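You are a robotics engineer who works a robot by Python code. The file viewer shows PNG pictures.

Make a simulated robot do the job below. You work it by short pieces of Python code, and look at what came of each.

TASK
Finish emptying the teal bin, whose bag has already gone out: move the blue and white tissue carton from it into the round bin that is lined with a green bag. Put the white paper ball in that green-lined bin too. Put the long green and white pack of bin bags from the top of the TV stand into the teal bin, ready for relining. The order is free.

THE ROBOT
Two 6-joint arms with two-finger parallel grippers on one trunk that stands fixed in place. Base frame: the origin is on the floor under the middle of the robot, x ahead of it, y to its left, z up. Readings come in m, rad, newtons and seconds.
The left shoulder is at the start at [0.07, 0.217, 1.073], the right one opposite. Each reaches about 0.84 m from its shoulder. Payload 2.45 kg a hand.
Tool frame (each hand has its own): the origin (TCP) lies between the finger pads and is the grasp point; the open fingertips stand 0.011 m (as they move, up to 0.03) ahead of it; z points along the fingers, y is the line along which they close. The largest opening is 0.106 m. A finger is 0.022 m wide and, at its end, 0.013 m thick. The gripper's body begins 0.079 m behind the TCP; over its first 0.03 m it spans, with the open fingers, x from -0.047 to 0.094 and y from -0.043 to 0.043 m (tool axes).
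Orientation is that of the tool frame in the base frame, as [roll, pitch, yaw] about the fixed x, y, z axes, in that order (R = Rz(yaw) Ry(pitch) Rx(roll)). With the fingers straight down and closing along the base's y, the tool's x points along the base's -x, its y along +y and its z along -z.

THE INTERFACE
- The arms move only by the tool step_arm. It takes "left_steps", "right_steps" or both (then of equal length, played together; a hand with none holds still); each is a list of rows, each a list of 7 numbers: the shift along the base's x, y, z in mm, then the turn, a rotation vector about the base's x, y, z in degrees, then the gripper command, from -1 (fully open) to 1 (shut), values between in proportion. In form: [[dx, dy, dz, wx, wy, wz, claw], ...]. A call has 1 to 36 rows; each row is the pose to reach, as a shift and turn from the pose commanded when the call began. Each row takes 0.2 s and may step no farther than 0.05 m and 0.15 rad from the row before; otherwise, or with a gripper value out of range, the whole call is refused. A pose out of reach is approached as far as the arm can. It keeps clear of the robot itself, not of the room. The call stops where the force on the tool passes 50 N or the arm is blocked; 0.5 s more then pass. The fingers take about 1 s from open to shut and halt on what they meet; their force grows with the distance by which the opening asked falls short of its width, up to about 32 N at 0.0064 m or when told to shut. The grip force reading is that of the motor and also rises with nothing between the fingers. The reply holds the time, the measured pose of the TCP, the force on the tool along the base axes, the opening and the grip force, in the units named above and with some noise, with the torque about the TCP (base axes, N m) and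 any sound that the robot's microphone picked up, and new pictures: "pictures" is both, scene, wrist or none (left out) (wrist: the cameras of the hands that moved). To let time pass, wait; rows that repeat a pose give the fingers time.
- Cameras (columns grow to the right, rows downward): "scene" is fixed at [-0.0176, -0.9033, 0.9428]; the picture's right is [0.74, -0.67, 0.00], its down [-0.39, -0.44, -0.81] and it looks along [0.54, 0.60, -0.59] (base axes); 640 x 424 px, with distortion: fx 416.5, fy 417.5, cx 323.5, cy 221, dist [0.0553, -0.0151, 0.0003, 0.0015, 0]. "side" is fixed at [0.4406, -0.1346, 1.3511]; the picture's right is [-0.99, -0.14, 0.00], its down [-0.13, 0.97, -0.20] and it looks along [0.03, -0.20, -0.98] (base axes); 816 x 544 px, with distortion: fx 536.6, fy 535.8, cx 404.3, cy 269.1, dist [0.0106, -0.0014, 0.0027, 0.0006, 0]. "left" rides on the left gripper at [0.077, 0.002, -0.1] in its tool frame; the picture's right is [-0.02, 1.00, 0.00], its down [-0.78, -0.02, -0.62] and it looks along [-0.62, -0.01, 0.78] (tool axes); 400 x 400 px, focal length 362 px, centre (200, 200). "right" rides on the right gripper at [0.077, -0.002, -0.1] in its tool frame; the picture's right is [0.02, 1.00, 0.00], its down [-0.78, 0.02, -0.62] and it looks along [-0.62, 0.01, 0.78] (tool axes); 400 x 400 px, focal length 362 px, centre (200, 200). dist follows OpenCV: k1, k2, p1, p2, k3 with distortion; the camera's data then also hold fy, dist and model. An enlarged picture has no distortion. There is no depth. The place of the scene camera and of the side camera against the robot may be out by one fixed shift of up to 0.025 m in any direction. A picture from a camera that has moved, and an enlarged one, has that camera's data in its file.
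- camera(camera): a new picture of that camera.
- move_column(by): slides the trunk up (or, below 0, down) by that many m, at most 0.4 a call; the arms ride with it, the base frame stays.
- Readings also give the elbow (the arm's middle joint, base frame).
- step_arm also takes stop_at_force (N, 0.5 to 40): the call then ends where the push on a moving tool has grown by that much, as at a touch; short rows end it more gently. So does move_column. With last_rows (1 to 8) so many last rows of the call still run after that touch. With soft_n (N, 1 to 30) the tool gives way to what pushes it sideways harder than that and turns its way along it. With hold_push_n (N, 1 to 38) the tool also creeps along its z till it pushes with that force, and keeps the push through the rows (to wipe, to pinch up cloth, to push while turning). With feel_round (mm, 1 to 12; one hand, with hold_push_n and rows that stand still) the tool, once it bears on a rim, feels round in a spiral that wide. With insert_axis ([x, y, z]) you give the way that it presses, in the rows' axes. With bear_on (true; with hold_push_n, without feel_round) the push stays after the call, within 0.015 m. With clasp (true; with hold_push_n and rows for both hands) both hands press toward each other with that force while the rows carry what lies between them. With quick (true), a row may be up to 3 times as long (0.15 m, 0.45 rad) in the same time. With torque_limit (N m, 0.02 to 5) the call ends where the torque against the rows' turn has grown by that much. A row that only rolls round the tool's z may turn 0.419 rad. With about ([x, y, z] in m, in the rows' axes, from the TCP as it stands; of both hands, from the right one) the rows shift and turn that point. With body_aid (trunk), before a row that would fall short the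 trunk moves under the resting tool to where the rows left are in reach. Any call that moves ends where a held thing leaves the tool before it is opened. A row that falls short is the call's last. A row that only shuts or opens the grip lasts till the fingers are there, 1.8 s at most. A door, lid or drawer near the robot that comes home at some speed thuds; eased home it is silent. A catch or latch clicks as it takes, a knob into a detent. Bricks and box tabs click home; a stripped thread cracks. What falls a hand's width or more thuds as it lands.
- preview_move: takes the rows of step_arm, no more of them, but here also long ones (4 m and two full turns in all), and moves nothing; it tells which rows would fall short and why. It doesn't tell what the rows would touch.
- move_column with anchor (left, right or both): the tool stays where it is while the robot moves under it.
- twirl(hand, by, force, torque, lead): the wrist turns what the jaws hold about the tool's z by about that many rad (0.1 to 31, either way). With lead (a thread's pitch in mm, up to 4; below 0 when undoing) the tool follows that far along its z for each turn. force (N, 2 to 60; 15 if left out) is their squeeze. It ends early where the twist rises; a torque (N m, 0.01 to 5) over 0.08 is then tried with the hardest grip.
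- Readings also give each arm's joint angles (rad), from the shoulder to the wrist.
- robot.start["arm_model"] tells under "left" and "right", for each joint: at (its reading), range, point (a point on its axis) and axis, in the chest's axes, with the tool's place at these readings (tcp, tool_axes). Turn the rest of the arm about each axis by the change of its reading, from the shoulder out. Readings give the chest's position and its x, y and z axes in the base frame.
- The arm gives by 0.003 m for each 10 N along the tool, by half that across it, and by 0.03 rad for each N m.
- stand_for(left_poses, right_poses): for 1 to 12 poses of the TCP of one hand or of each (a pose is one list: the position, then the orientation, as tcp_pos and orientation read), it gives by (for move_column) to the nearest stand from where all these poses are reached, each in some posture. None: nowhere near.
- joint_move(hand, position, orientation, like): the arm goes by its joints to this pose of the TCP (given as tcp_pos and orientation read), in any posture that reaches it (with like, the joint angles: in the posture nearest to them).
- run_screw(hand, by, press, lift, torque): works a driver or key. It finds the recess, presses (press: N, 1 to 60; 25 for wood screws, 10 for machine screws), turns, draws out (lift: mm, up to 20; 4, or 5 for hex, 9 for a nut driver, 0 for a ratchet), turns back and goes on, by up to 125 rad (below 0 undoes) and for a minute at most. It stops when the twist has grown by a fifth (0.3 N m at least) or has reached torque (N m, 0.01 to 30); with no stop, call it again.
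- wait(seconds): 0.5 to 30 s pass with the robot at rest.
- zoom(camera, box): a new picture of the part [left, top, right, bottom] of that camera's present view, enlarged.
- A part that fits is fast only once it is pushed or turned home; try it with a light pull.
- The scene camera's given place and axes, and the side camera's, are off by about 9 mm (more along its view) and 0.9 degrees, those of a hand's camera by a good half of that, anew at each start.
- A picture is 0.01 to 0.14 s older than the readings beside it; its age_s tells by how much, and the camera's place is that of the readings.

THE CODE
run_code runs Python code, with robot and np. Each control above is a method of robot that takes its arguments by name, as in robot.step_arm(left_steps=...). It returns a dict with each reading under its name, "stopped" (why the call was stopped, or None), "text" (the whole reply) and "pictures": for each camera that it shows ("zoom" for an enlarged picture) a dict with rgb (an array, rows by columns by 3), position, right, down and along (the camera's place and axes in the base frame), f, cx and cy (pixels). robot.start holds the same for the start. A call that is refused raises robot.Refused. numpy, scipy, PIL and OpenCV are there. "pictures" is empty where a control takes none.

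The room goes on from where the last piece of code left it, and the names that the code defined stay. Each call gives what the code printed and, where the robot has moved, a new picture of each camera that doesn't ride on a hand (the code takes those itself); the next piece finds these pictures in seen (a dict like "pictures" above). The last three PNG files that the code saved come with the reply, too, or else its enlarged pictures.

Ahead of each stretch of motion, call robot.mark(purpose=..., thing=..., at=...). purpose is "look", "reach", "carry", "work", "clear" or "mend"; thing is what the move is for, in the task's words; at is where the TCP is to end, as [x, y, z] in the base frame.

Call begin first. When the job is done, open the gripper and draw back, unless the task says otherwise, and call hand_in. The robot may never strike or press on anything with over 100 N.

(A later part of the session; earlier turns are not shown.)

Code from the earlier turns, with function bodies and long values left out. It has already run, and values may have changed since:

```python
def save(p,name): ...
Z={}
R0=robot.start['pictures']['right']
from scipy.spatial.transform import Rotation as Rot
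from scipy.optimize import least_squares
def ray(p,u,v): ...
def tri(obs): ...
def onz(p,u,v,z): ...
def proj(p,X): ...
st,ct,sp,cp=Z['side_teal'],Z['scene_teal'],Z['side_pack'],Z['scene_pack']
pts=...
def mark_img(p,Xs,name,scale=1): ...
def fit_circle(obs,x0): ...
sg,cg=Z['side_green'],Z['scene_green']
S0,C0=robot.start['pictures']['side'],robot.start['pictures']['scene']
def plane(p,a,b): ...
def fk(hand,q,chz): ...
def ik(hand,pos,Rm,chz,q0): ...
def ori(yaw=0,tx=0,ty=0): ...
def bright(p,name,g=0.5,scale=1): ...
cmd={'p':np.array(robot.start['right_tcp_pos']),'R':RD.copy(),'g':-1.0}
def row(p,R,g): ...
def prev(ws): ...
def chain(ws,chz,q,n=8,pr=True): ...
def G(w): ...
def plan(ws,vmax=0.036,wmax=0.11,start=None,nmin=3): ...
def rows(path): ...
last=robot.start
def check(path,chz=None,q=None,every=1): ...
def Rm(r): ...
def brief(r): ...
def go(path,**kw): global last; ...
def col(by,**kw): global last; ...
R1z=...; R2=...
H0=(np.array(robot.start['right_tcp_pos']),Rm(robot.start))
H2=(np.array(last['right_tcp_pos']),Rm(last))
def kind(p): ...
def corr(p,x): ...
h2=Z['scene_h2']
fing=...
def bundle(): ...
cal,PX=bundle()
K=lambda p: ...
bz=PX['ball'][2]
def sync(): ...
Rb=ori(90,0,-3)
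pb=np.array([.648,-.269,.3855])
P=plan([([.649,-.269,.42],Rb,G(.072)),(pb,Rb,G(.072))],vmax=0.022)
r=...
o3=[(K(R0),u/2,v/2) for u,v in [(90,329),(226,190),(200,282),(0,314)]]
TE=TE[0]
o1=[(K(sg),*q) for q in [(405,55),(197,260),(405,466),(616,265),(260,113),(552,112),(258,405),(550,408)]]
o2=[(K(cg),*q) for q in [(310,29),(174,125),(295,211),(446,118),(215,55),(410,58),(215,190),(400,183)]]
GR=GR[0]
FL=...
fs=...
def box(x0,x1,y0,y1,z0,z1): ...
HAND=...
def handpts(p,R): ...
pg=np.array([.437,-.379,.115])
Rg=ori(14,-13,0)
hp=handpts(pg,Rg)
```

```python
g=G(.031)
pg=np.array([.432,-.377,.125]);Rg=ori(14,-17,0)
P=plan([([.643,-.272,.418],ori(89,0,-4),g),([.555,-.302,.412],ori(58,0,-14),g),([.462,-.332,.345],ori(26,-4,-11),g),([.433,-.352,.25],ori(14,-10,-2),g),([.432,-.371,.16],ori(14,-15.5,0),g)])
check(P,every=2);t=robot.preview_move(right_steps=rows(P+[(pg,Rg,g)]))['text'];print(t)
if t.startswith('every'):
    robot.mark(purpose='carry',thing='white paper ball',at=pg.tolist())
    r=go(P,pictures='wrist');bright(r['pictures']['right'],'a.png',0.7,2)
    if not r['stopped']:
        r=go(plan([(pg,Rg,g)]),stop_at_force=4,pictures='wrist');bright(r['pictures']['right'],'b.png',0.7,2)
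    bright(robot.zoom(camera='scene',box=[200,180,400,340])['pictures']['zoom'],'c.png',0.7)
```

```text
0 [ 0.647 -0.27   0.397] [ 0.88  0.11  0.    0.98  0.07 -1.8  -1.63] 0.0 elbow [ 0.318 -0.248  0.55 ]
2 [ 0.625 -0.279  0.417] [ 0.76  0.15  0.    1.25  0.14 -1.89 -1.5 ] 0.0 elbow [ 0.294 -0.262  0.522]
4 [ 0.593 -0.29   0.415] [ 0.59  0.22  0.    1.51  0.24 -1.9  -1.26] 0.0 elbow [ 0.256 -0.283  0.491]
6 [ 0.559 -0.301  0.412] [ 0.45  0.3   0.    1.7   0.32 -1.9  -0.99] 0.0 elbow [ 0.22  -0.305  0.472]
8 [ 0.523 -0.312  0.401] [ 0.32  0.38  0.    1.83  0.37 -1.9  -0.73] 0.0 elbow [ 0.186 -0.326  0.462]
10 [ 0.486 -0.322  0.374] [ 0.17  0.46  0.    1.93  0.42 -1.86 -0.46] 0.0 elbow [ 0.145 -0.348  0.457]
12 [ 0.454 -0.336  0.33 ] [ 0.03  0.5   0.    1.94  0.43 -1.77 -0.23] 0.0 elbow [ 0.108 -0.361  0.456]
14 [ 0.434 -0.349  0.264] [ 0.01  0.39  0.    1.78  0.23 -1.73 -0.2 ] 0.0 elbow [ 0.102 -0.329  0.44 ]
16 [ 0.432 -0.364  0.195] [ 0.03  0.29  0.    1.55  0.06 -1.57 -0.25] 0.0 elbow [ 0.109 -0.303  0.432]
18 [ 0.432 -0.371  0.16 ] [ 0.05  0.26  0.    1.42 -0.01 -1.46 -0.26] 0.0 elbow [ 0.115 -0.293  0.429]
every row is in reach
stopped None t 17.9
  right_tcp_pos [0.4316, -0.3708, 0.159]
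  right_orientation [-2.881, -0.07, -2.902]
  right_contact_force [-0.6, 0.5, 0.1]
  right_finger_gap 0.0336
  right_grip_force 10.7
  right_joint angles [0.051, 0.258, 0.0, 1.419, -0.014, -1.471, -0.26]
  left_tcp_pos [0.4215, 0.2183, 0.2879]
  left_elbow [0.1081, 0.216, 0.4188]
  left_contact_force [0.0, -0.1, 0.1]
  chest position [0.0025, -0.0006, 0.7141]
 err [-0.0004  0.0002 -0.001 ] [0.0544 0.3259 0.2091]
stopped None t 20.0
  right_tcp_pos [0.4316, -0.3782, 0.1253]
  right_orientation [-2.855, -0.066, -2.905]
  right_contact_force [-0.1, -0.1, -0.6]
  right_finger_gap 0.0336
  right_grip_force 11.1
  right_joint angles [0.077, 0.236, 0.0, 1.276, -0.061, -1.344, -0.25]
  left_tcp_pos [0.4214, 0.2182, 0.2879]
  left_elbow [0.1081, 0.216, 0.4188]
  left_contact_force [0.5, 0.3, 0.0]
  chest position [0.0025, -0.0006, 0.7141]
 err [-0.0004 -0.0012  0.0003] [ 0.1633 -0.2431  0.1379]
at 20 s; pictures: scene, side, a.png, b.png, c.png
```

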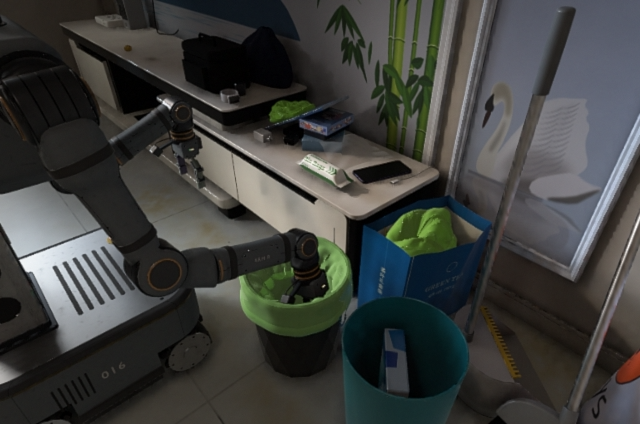

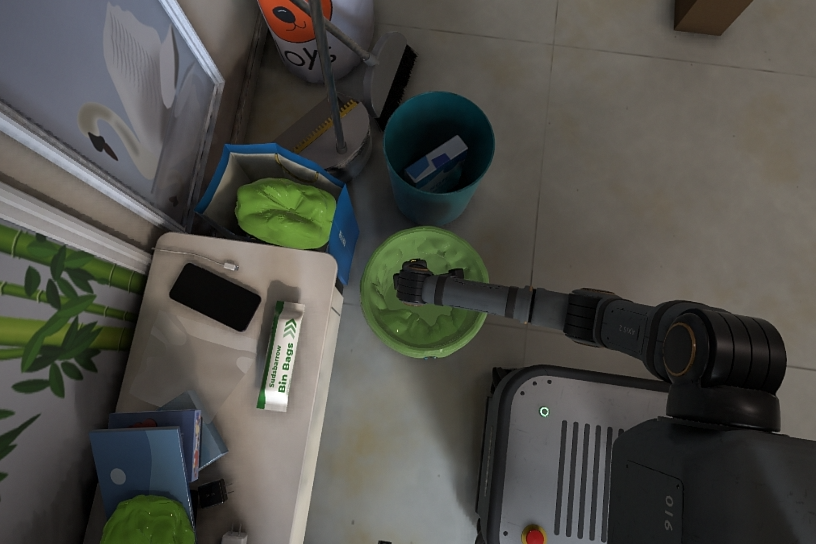

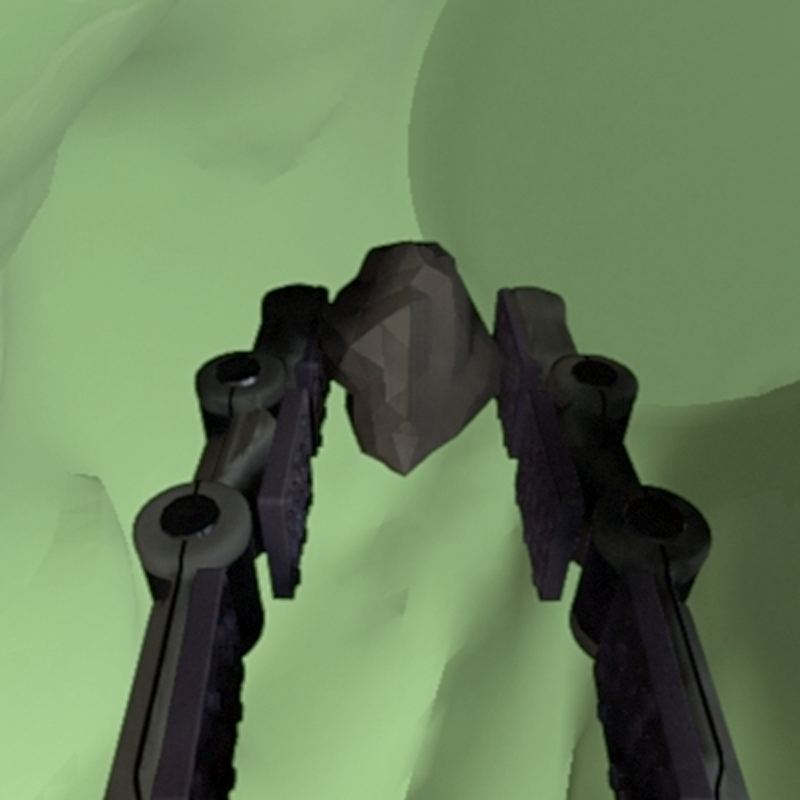

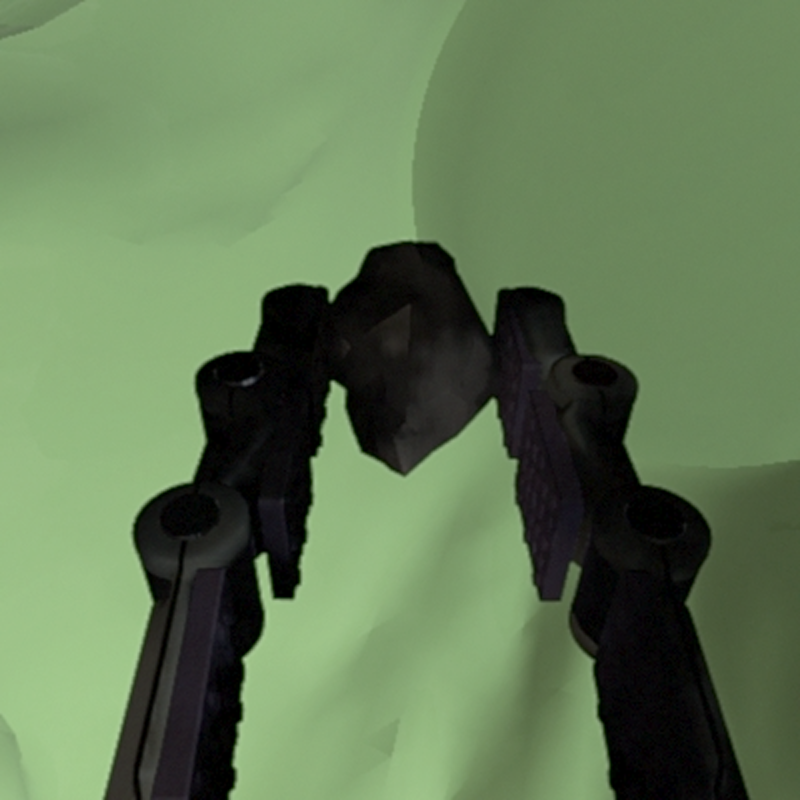

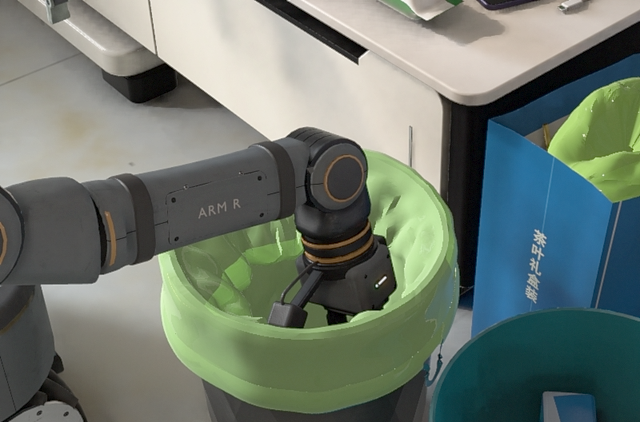

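```python
pr=pg+[-.001,.008,0]
robot.mark(purpose='clear',thing='white paper ball',at=pr.tolist())
r=go([(pg+[0,.003,0],Rg,G(.05)),(pr,Rg,G(.05))],pictures='wrist');print(r['text'][-300:])
R3=r['pictures']['right'];bright(R3,'a.png',0.6,2)
```

```text
stopped None t 20.8
  right_tcp_pos [0.4304, -0.3685, 0.1246]
  right_orientation [-2.851, -0.072, -2.907]
  right_contact_force [0.0, -0.7, 0.0]
  right_finger_gap 0.0495
  right_grip_force 0.0
  right_joint angles [0.077, 0.211, 0.0, 1.279, -0.089, -1.353, -0.243]
  left_tcp_pos [0.4214, 0.2182, 0.2879]
  left_elbow [0.1081, 0.216, 0.4188]
  left_contact_force [0.1, -0.2, -0.9]
  chest position [0.0025, -0.0006, 0.7141]
 err [-0.0006  0.0005 -0.0004] [-0.1391  0.0381  0.0394]
1.279, -0.089, -1.353, -0.243]
right_elbow: [0.1209, -0.2782, 0.4308]
right joints allow a turn about the tool's z of: [3.142, -2.618]
trunk travel left (down, up): [-0.188, 0.752]
chest position: [0.0025, -0.0006, 0.7141]
chest axes: [[1.0, 0.0, -0.0022], [0.0, 1.0, 0.0004], [0.0022, -0.0004, 1.0]]
at 21 s; pictures: scene, side, a.png
```

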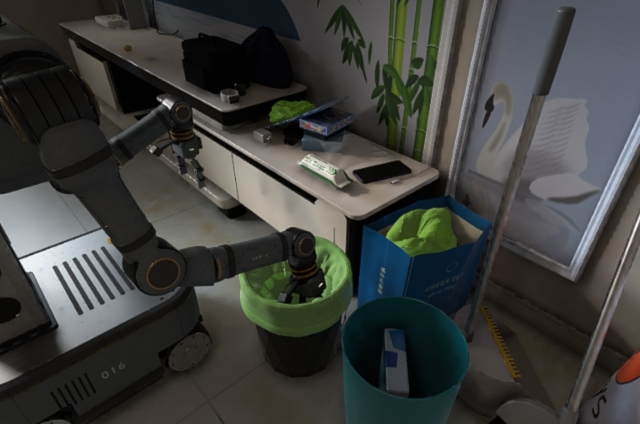

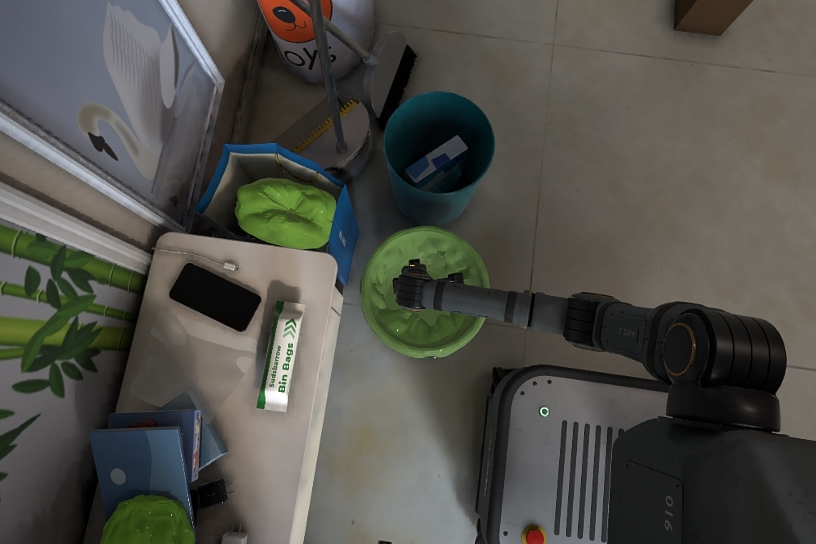

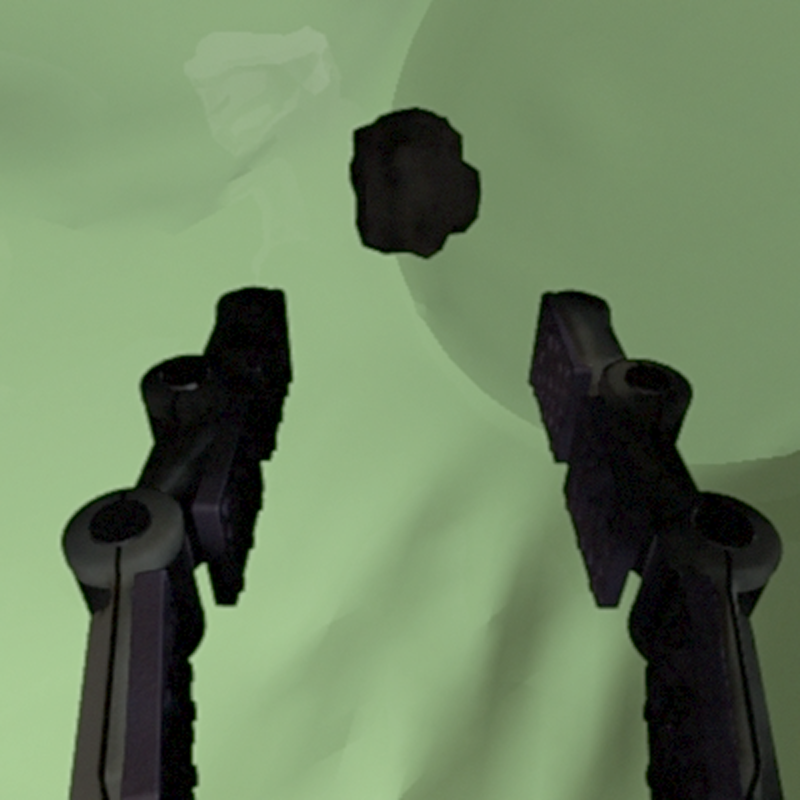

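```python
cc=np.mean([PX[k] for k in 'ABCD'],axis=0);d=PX['C']+PX['D']-PX['A']-PX['B'];cy=np.degrees(np.arctan2(d[1],d[0]));print(cc,cy)
P=plan([([.431,-.357,.20],ori(14,-13,0),G(.05)),([.431,-.362,.315],ori(18,-9,-3),G(.052)),([.43,-.42,.358],ori(25,-7,-4),G(.062)),([.427,-.555,.358],ori(38,-2,-1),G(.074)),([cc[0],cc[1]+.006,.325],ori(cy),G(.074)),([cc[0],cc[1],.29],ori(cy),G(.074))])
check(P,every=2);t=robot.preview_move(right_steps=rows(P))['text'];print(t)
if t.startswith('every'):
    robot.mark(purpose='reach',thing='blue and white tissue carton',at=[float(cc[0]),float(cc[1]),.218])
    r=go(P,pictures='wrist');R4=r['pictures']['right'];H4=(np.array(r['right_tcp_pos']),Rm(r));bright(R4,'a.png',0.6,2)
    Z['g2']=robot.zoom(camera='side',box=[340,215,510,370])['pictures']['zoom'];bright(Z['g2'],'b.png',0.7)
    Z['t2']=robot.zoom(camera='scene',box=[300,230,500,424])['pictures']['zoom'];bright(Z['t2'],'c.png',0.6)
```

```text
[ 0.4243 -0.6219  0.2326] 43.52273947561406
0 [ 0.431 -0.366  0.136] [ 0.06  0.22  0.    1.33 -0.06 -1.39 -0.25] 0.0 elbow [ 0.119 -0.282  0.427]
2 [ 0.431 -0.357  0.192] [ 0.03  0.27  0.    1.55  0.04 -1.58 -0.25] 0.0 elbow [ 0.108 -0.297  0.429]
4 [ 0.431 -0.358  0.26 ] [ 0.01  0.38  0.    1.76  0.2  -1.75 -0.23] 0.0 elbow [ 0.104 -0.329  0.44 ]
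6 [ 0.431 -0.367  0.327] [ 0.03  0.57  0.    1.91  0.44 -1.85 -0.19] 0.0 elbow [ 0.107 -0.377  0.465]
8 [ 0.43  -0.425  0.358] [-0.01  0.92  0.    1.88  0.81 -1.7  -0.21] 0.0 elbow [ 0.098 -0.454  0.535]
10 [ 0.429 -0.493  0.358] [-0.04  1.12  0.    1.69  1.04 -1.54 -0.45] 0.0 elbow [ 0.095 -0.484  0.584]
12 [ 0.427 -0.561  0.358] [ 0.05  1.13  0.    1.43  1.1  -1.55 -0.8 ] 0.0 elbow [ 0.107 -0.486  0.589]
14 [ 0.424 -0.617  0.323] [ 0.24  1.    0.    1.09  0.96 -1.54 -1.16] 0.0 elbow [ 0.138 -0.468  0.567]
16 [ 0.424 -0.622  0.29 ] [ 0.29  0.93  0.    0.97  0.88 -1.48 -1.23] 0.0 elbow [ 0.15  -0.455  0.553]
every row is in reach
stopped None t 25.1
  right_tcp_pos [0.4249, -0.6212, 0.2882]
  right_orientation [3.141, -0.001, -2.385]
  right_contact_force [-0.4, 0.3, -0.6]
  right_finger_gap 0.0734
  right_grip_force 0.0
  right_joint angles [0.295, 0.929, 0.0, 0.967, 0.876, -1.484, -1.232]
  left_tcp_pos [0.4214, 0.2181, 0.288]
  left_elbow [0.1081, 0.216, 0.4188]
  left_contact_force [-0.2, 0.5, -0.4]
  chest position [0.0008, -0.0013, 0.7145]
 err [ 0.0006  0.0007 -0.0018] [-0.0147  0.065  -0.1732]
at 25 s; pictures: scene, side, a.png, b.png, c.png
```

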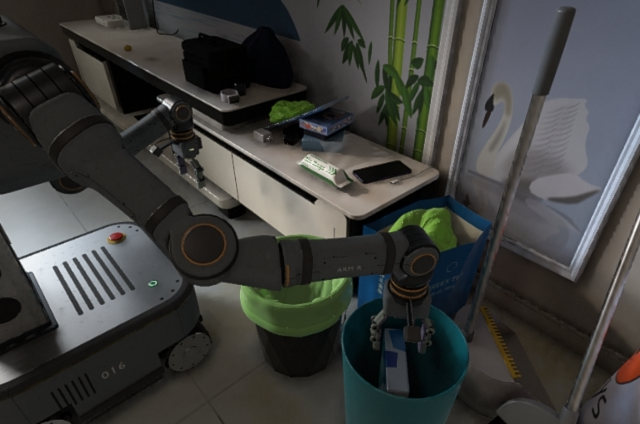

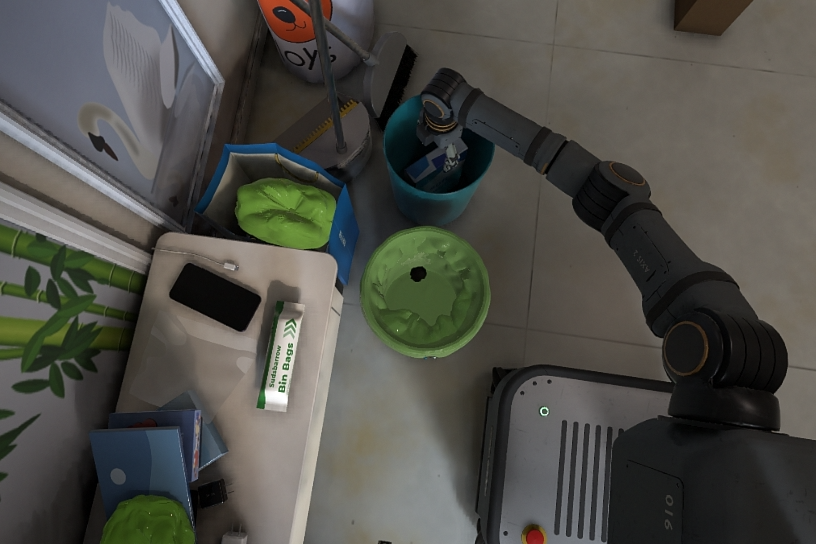

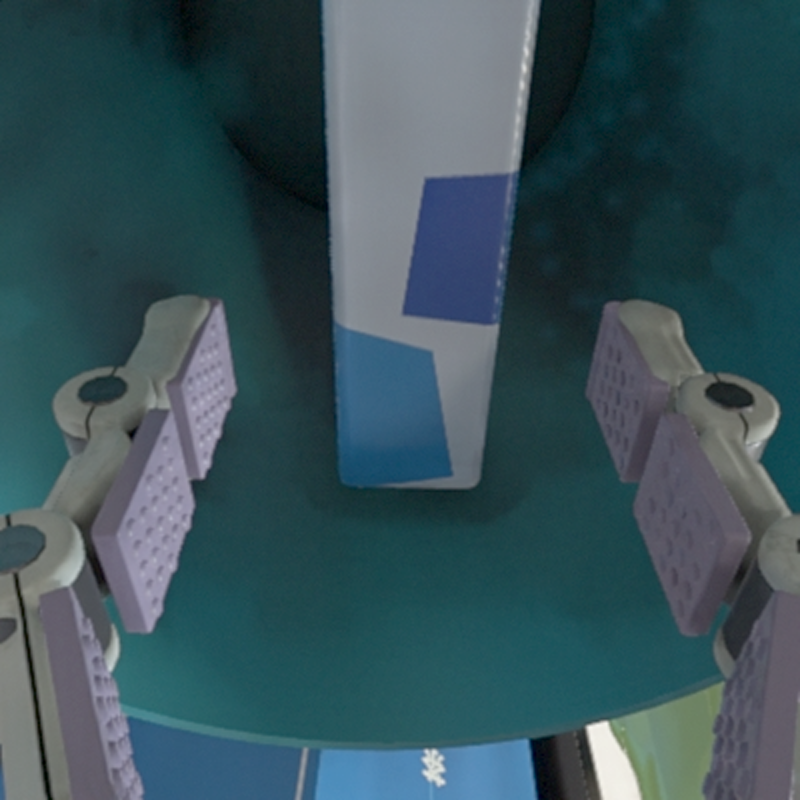

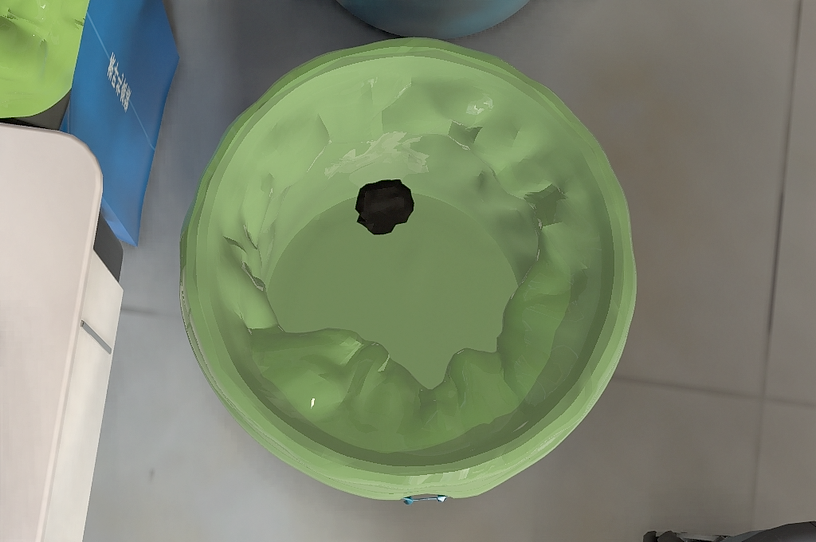

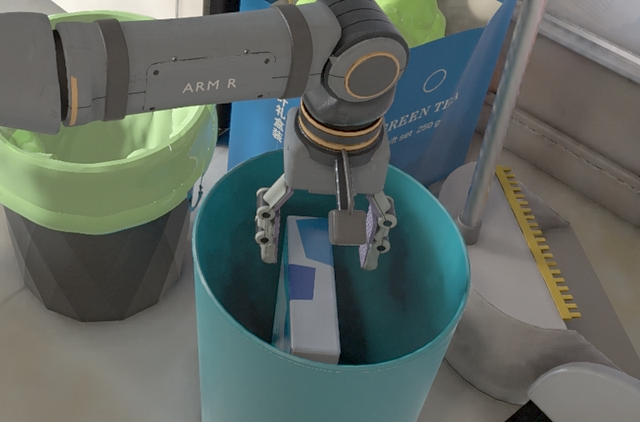

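```python
E=np.array([onz(K(R4),u/2,v/2,cc[2]) for u,v in[(321,5),(339,484),(540,5),(481,486)]])
Et=(E-H4[0])@H4[1];print(Et)
print('ball in bin',tri([(K(Z['g2']),385,206),(K(R3),206,91)]))
dy=Et[:,1].mean();dx=Et[[1,3],0].mean()+0.071
pc=H4[0]+H4[1]@np.array([dx,dy,0]);pc[2]=.218;print(pc)
assert np.linalg.norm(pc[:2]-cc[:2])<.008
Rc=ori(cy)
P=plan([(pc,Rc,G(.074))],vmax=.024)
t=robot.preview_move(right_steps=rows(P))['text'];print(t)
if t.startswith('every'):
    robot.mark(purpose='reach',thing='blue and white tissue carton',at=pc.tolist())
    r=go(P)
    if not r['stopped'] and np.linalg.norm(r['right_contact_force'])<4:
        r=go([(pc,Rc,G(.033))],pictures='wrist');R5=r['pictures']['right'];bright(R5,'a.png',0.6,2)
```

```text
[[ 0.0547 -0.0194  0.0557]
 [-0.0711 -0.0188  0.0555]
 [ 0.0559  0.0218  0.0557]
 [-0.0708  0.0231  0.0556]]
ball in bin (array([ 0.4256, -0.3981,  0.0301]), [0.0002, 0.0002])
[ 0.4237 -0.6201  0.218 ]
every row is in reach
stopped None t 26.9
  right_tcp_pos [0.4243, -0.6195, 0.2173]
  right_orientation [3.141, -0.003, -2.385]
  right_contact_force [0.1, -0.8, -0.8]
  right_finger_gap 0.0734
  right_grip_force 0.1
  right_joint angles [0.414, 0.789, 0.0, 0.688, 0.733, -1.325, -1.36]
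  left_tcp_pos [0.4214, 0.218, 0.288]
  left_elbow [0.1081, 0.216, 0.4188]
  left_contact_force [-0.3, -0.9, 0.6]
  chest position [0.0009, -0.0013, 0.7145]
 err [ 0.0006  0.0006 -0.0007] [-0.0935  0.1482 -0.1732]
stopped None t 27.6
  right_tcp_pos [0.4246, -0.6199, 0.2177]
  right_orientation [3.139, -0.003, -2.385]
  right_contact_force [-1.0, 0.3, 0.9]
  right_finger_gap 0.0413
  right_grip_force 22.5
  right_joint angles [0.421, 0.789, 0.0, 0.679, 0.73, -1.325, -1.363]
  left_tcp_pos [0.4215, 0.2181, 0.288]
  left_elbow [0.1081, 0.216, 0.4188]
  left_contact_force [-0.8, -0.6, 0.5]
  chest position [0.0008, -0.0013, 0.7145]
 err [ 0.0009  0.0002 -0.0003] [-0.0103  0.2269 -0.1734]
at 28 s; pictures: scene, side, a.png
```

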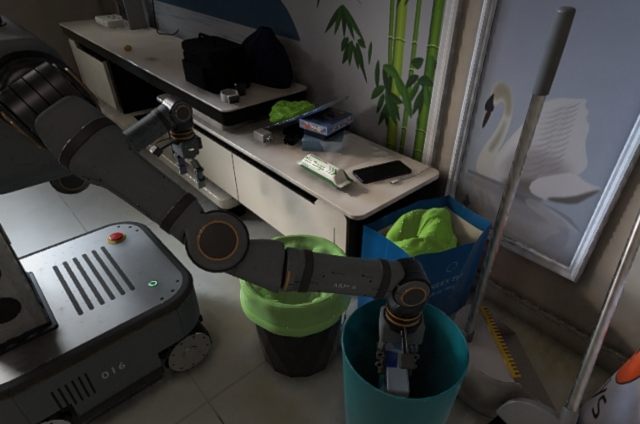

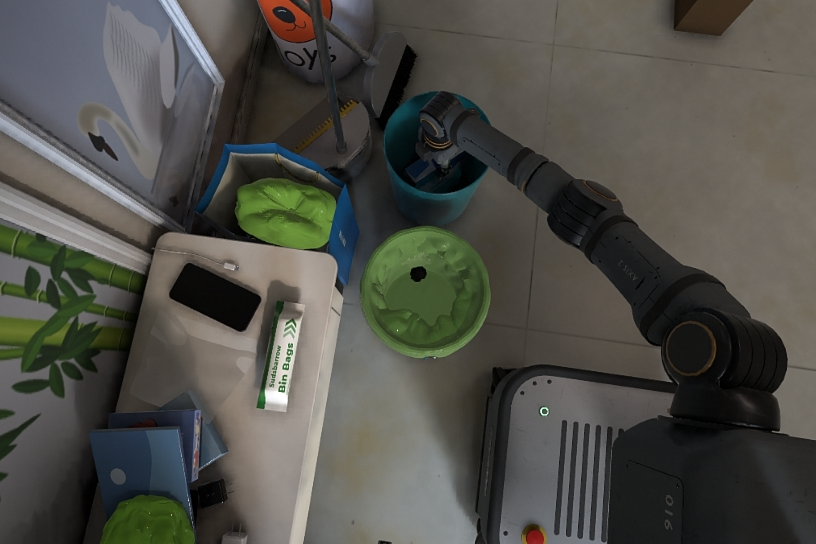

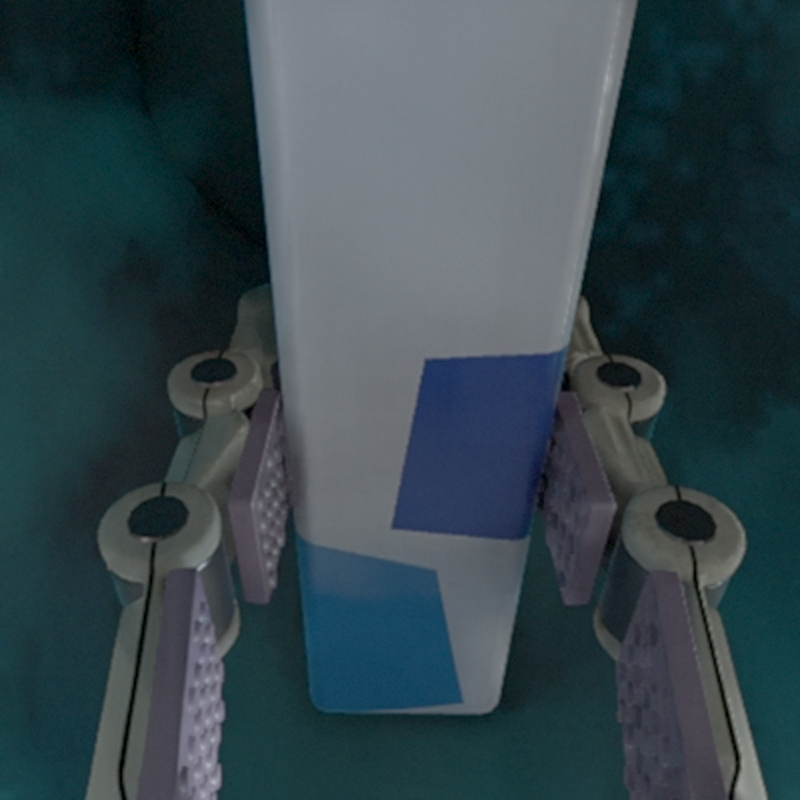

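```python
g=G(.033);gc=np.array([.411,-.332]);Rgc=ori(12)
ws=[([pc[0],pc[1]+.003,.515],Rc,g),([.422,-.56,.542],ori(cy-5),g),([.414,-.385,.537],ori(16),g),([gc[0],gc[1]-.003,.505],Rgc,g),([gc[0],gc[1],.475],Rgc,g)]
Pc=plan(ws,start=(pc+[0,0,.23],Rc,g),vmax=.032);check(Pc,chz=.7145+.23)
robot.mark(purpose='carry',thing='blue and white tissue carton',at=[.411,-.332,.225])
r=col(0.23)
P=plan(ws,vmax=.032);print(robot.preview_move(right_steps=rows(P))['text'])
bright(robot.camera(camera='right')['pictures']['right'],'a.png',0.6,2)
```

```text
0 [ 0.424 -0.62   0.458] [ 0.39  0.81  0.    0.73  0.76 -1.35 -1.34] 0.0 elbow [ 0.176 -0.432  0.767]
1 [ 0.424 -0.62   0.479] [ 0.34  0.85  0.    0.83  0.8  -1.4  -1.3 ] 0.0 elbow [ 0.165 -0.44   0.77 ]
2 [ 0.424 -0.618  0.51 ] [ 0.29  0.91  0.    0.96  0.87 -1.47 -1.23] 0.0 elbow [ 0.15  -0.452  0.779]
3 [ 0.423 -0.599  0.532] [ 0.19  0.97  0.    1.13  0.95 -1.51 -1.1 ] 0.0 elbow [ 0.132 -0.462  0.786]
4 [ 0.422 -0.57   0.541] [ 0.1   1.01  0.    1.28  1.   -1.52 -0.93] 0.0 elbow [ 0.117 -0.468  0.79 ]
5 [ 0.421 -0.539  0.542] [ 0.04  1.01  0.    1.41  1.01 -1.52 -0.77] 0.0 elbow [ 0.106 -0.469  0.789]
6 [ 0.42  -0.508  0.542] [-0.    1.    0.    1.51  1.   -1.54 -0.61] 0.0 elbow [ 0.1   -0.467  0.785]
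7 [ 0.419 -0.477  0.541] [-0.03  0.97  0.    1.61  0.97 -1.56 -0.46] 0.0 elbow [ 0.096 -0.462  0.777]
8 [ 0.417 -0.447  0.54 ] [-0.04  0.92  0.    1.69  0.92 -1.61 -0.32] 0.0 elbow [ 0.094 -0.453  0.764]
9 [ 0.416 -0.416  0.539] [-0.04  0.84  0.    1.76  0.85 -1.66 -0.2 ] 0.0 elbow [ 0.093 -0.439  0.747]
10 [ 0.414 -0.385  0.537] [-0.03  0.75  0.    1.82  0.76 -1.72 -0.11] 0.0 elbow [ 0.093 -0.42   0.727]
11 [ 0.412 -0.356  0.527] [-0.03  0.63  0.    1.85  0.65 -1.77 -0.07] 0.0 elbow [ 0.093 -0.392  0.704]
12 [ 0.411 -0.335  0.506] [-0.04  0.51  0.    1.84  0.52 -1.77 -0.08] 0.0 elbow [ 0.091 -0.363  0.685]
13 [ 0.411 -0.332  0.485] [-0.04  0.47  0.    1.79  0.47 -1.72 -0.11] 0.0 elbow [ 0.089 -0.351  0.679]
14 [ 0.411 -0.332  0.475] [-0.05  0.45  0.    1.77  0.46 -1.7  -0.12] 0.0 elbow [ 0.088 -0.347  0.677]
stopped None t 31.0
  right_tcp_pos [0.425, -0.619, 0.4461]
  right_orientation [3.138, 0.0, -2.384]
  right_contact_force [0.2, -0.2, -0.3]
  right_finger_gap 0.0412
  right_grip_force 30.3
  right_joint angles [0.422, 0.787, 0.0, 0.675, 0.73, -1.325, -1.365]
  left_tcp_pos [0.4226, 0.2161, 0.5161]
  left_elbow [0.1095, 0.2165, 0.6481]
  left_contact_force [-0.2, 0.1, 0.3]
  chest position [0.0015, -0.0004, 0.9447]
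every row is in reach
at 31 s; pictures: scene, side, a.png
```

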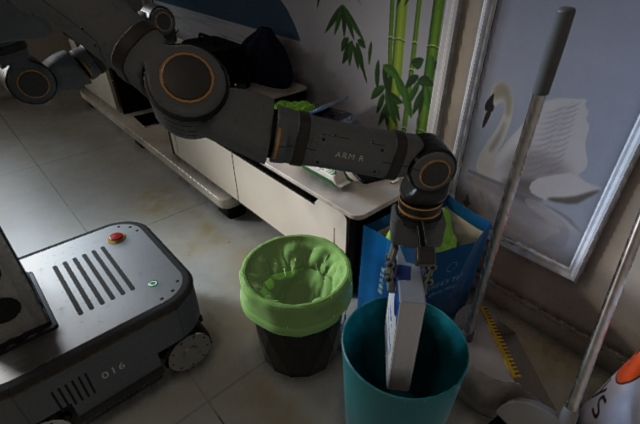

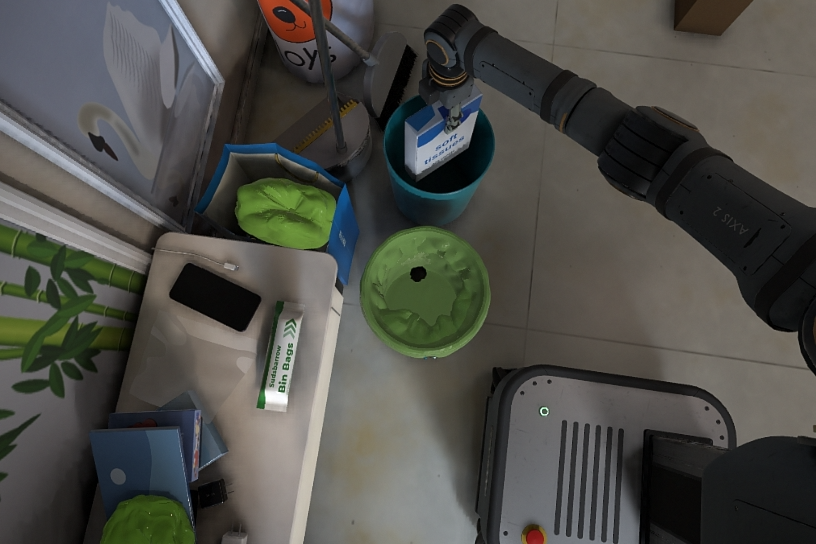

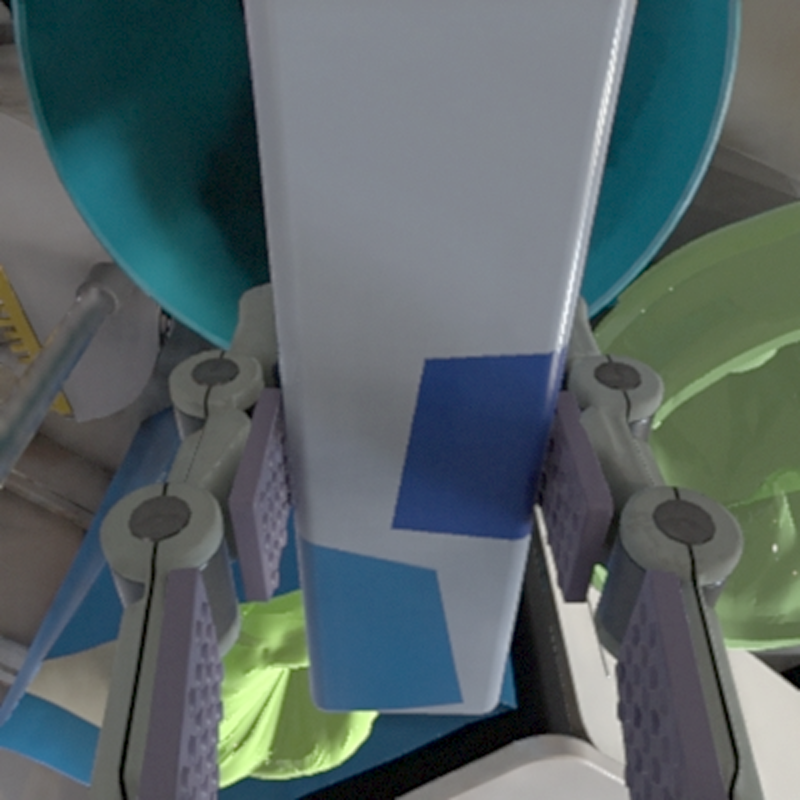

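```python
Hc=(np.array(last['right_tcp_pos']),Rm(last))
CART=np.array(box(-.071,.071,-.021,.021,-.015,.213))
print(proj(K(seen['scene']),CART@Hc[1].T+Hc[0]).round(0))
bot=proj(K(seen['scene']),np.array([[.071,0,.213]])@Hc[1].T+Hc[0])[0]
assert abs(bot[1]-390)<5,bot
gc=np.array([.415,-.334]);Rgc=ori(15)
ws=[([pc[0],pc[1]+.003,.515],Rc,g),([.422,-.56,.542],ori(cy-5),g),([.416,-.385,.537],ori(19),g),([gc[0],gc[1]-.003,.505],Rgc,g),([gc[0],gc[1],.478],Rgc,g)]
r=go(plan(ws,vmax=.032))
Hc=(np.array(last['right_tcp_pos']),Rm(last))
z1=robot.zoom(camera='scene',box=[180,120,420,380])['pictures']['zoom'];mark_img(K(z1),CART@Hc[1].T+Hc[0],'a.png')
foot=(CART@Hc[1].T+Hc[0])[1::2]
mark_img(K(Z['g2']),np.concatenate([np.c_[foot[:,:2],[z]*4] for z in(.02,.1,.16,.2)]),'b.png')
```

```text
[[416. 245.]
 [403. 329.]
 [393. 243.]
 [383. 327.]
 [424. 302.]
 [408. 390.]
 [396. 300.]
 [385. 388.]]
stopped None t 34.6
  right_tcp_pos [0.4153, -0.3348, 0.4764]
  right_orientation [3.136, -0.002, -2.878]
  right_contact_force [0.1, 0.2, 0.1]
  right_finger_gap 0.0412
  right_grip_force 30.9
  right_joint angles [-0.03, 0.456, 0.0, 1.756, 0.464, -1.709, -0.182]
  left_tcp_pos [0.4233, 0.2166, 0.5167]
  left_elbow [0.1095, 0.2165, 0.6481]
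  left_contact_force [-0.1, 0.4, 0.2]
  chest position [0.0032, 0.0009, 0.945]
 err [ 0.0003 -0.0008 -0.0016] [0.2797 0.1939 0.1024]
at 35 s; pictures: scene, side, a.png, b.png
```

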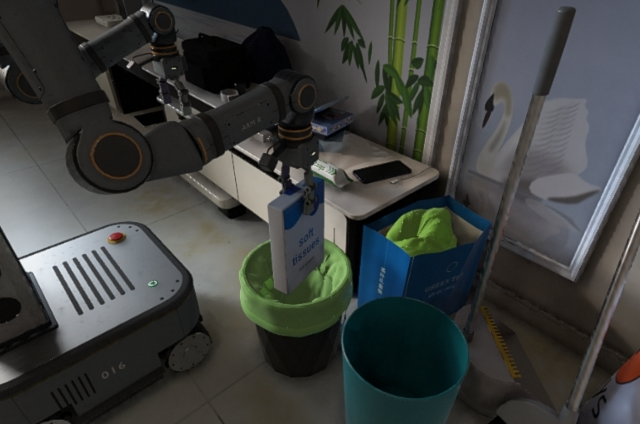

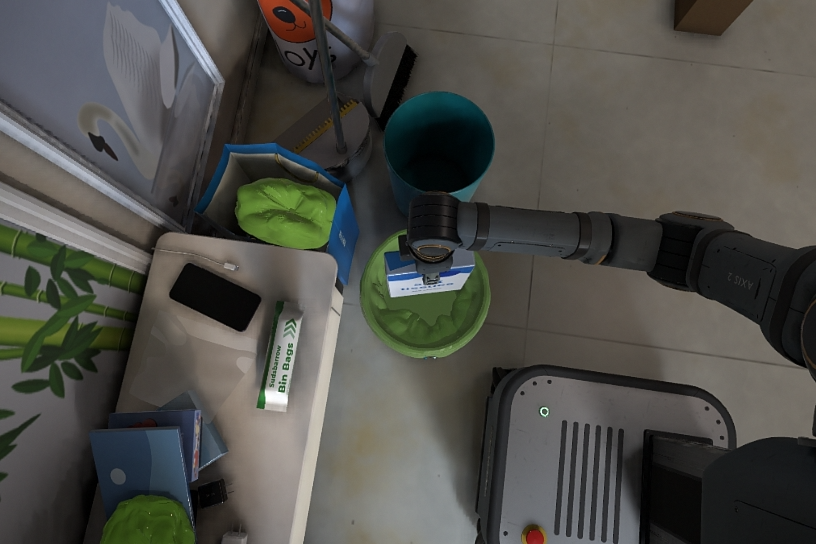

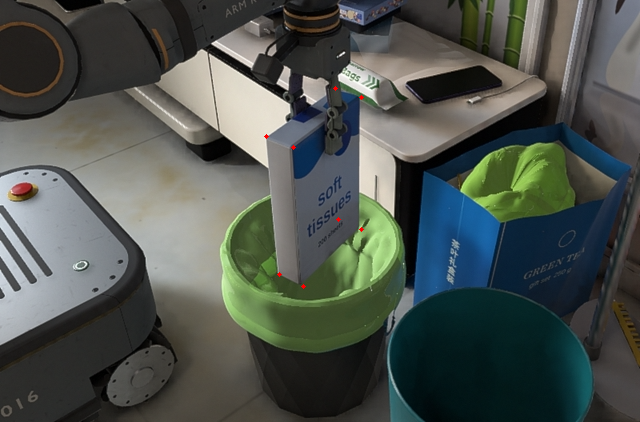

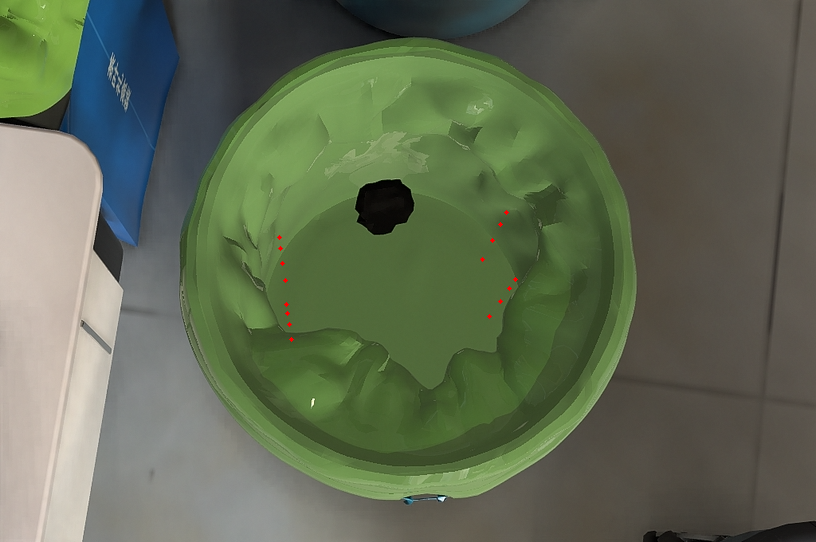

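```python
robot.mark(purpose='carry',thing='blue and white tissue carton',at=[.415,-.334,.222])
r=col(-0.23,stop_at_force=6)
if not r['stopped']:
    sync()
    r=go(plan([([gc[0],gc[1],.214],Rgc,g)],vmax=.005),stop_at_force=2.5,pictures='wrist')
    bright(r['pictures']['right'],'a.png',0.6,2)
```

```text
stopped None t 49.5
  right_tcp_pos [0.4143, -0.3329, 0.2463]
  right_orientation [3.141, 0.002, -2.875]
  right_contact_force [-0.2, -0.4, 0.1]
  right_finger_gap 0.0412
  right_grip_force 30.4
  right_joint angles [-0.035, 0.452, 0.0, 1.759, 0.456, -1.702, -0.182]
  left_tcp_pos [0.4228, 0.2172, 0.2878]
  left_elbow [0.1082, 0.2164, 0.4225]
  left_contact_force [0.7, 1.1, -0.3]
  chest position [0.0012, -0.0004, 0.7161]
clock: 52.0
left_tcp_pos: [0.4229, 0.2172, 0.2877]
left_orientation: [3.14, -0.004, -3.14]
left_contact_force: [0.1, 0.3, 1.2]
left_moment: [-0.02, -0.01, 0.03]
left_finger_gap: 0.1059
left_grip_force: 0.0
left_joint angles: [0.033, -0.002, 0.0, 1.897, -0.003, -1.93, -0.002]
left_elbow: [0.1082, 0.2164, 0.4225]
right_tcp_pos: [0.4167, -0.3339, 0.2171]
right_orientation: [3.141, 0.0, -2.875]
right_contact_force: [-0.8, 0.4, 0.4]
right_moment: [0.01, 0.02, 0.03]
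right_finger_gap: 0.0412
right_grip_force: 30.9
right_joint angles: [-0.033, 0.41, 0.0, 1.676, 0.41, -1.63, -0.223]
right_elbow: [0.0906, -0.3361, 0.4408]
right joints allow a turn about the tool's z of: [3.142, -2.793]
trunk travel left (down, up): [-0.189, 0.751]
chest position: [0.0012, -0.0004, 0.716]
chest axes: [[1.0, 0.0, -0.002], [0.0, 1.0, 0.0005], [0.002, -0.0005, 1.0]]
stopped in row 9 (right hand): the force on the tool changed by as much as was asked; the commanded pose now lies on the row's line, as far along as the tool got
 err [0.0017 0.0001 0.0031] [0.0328 0.0089 0.2746]
at 52 s; pictures: scene, side, a.png
```

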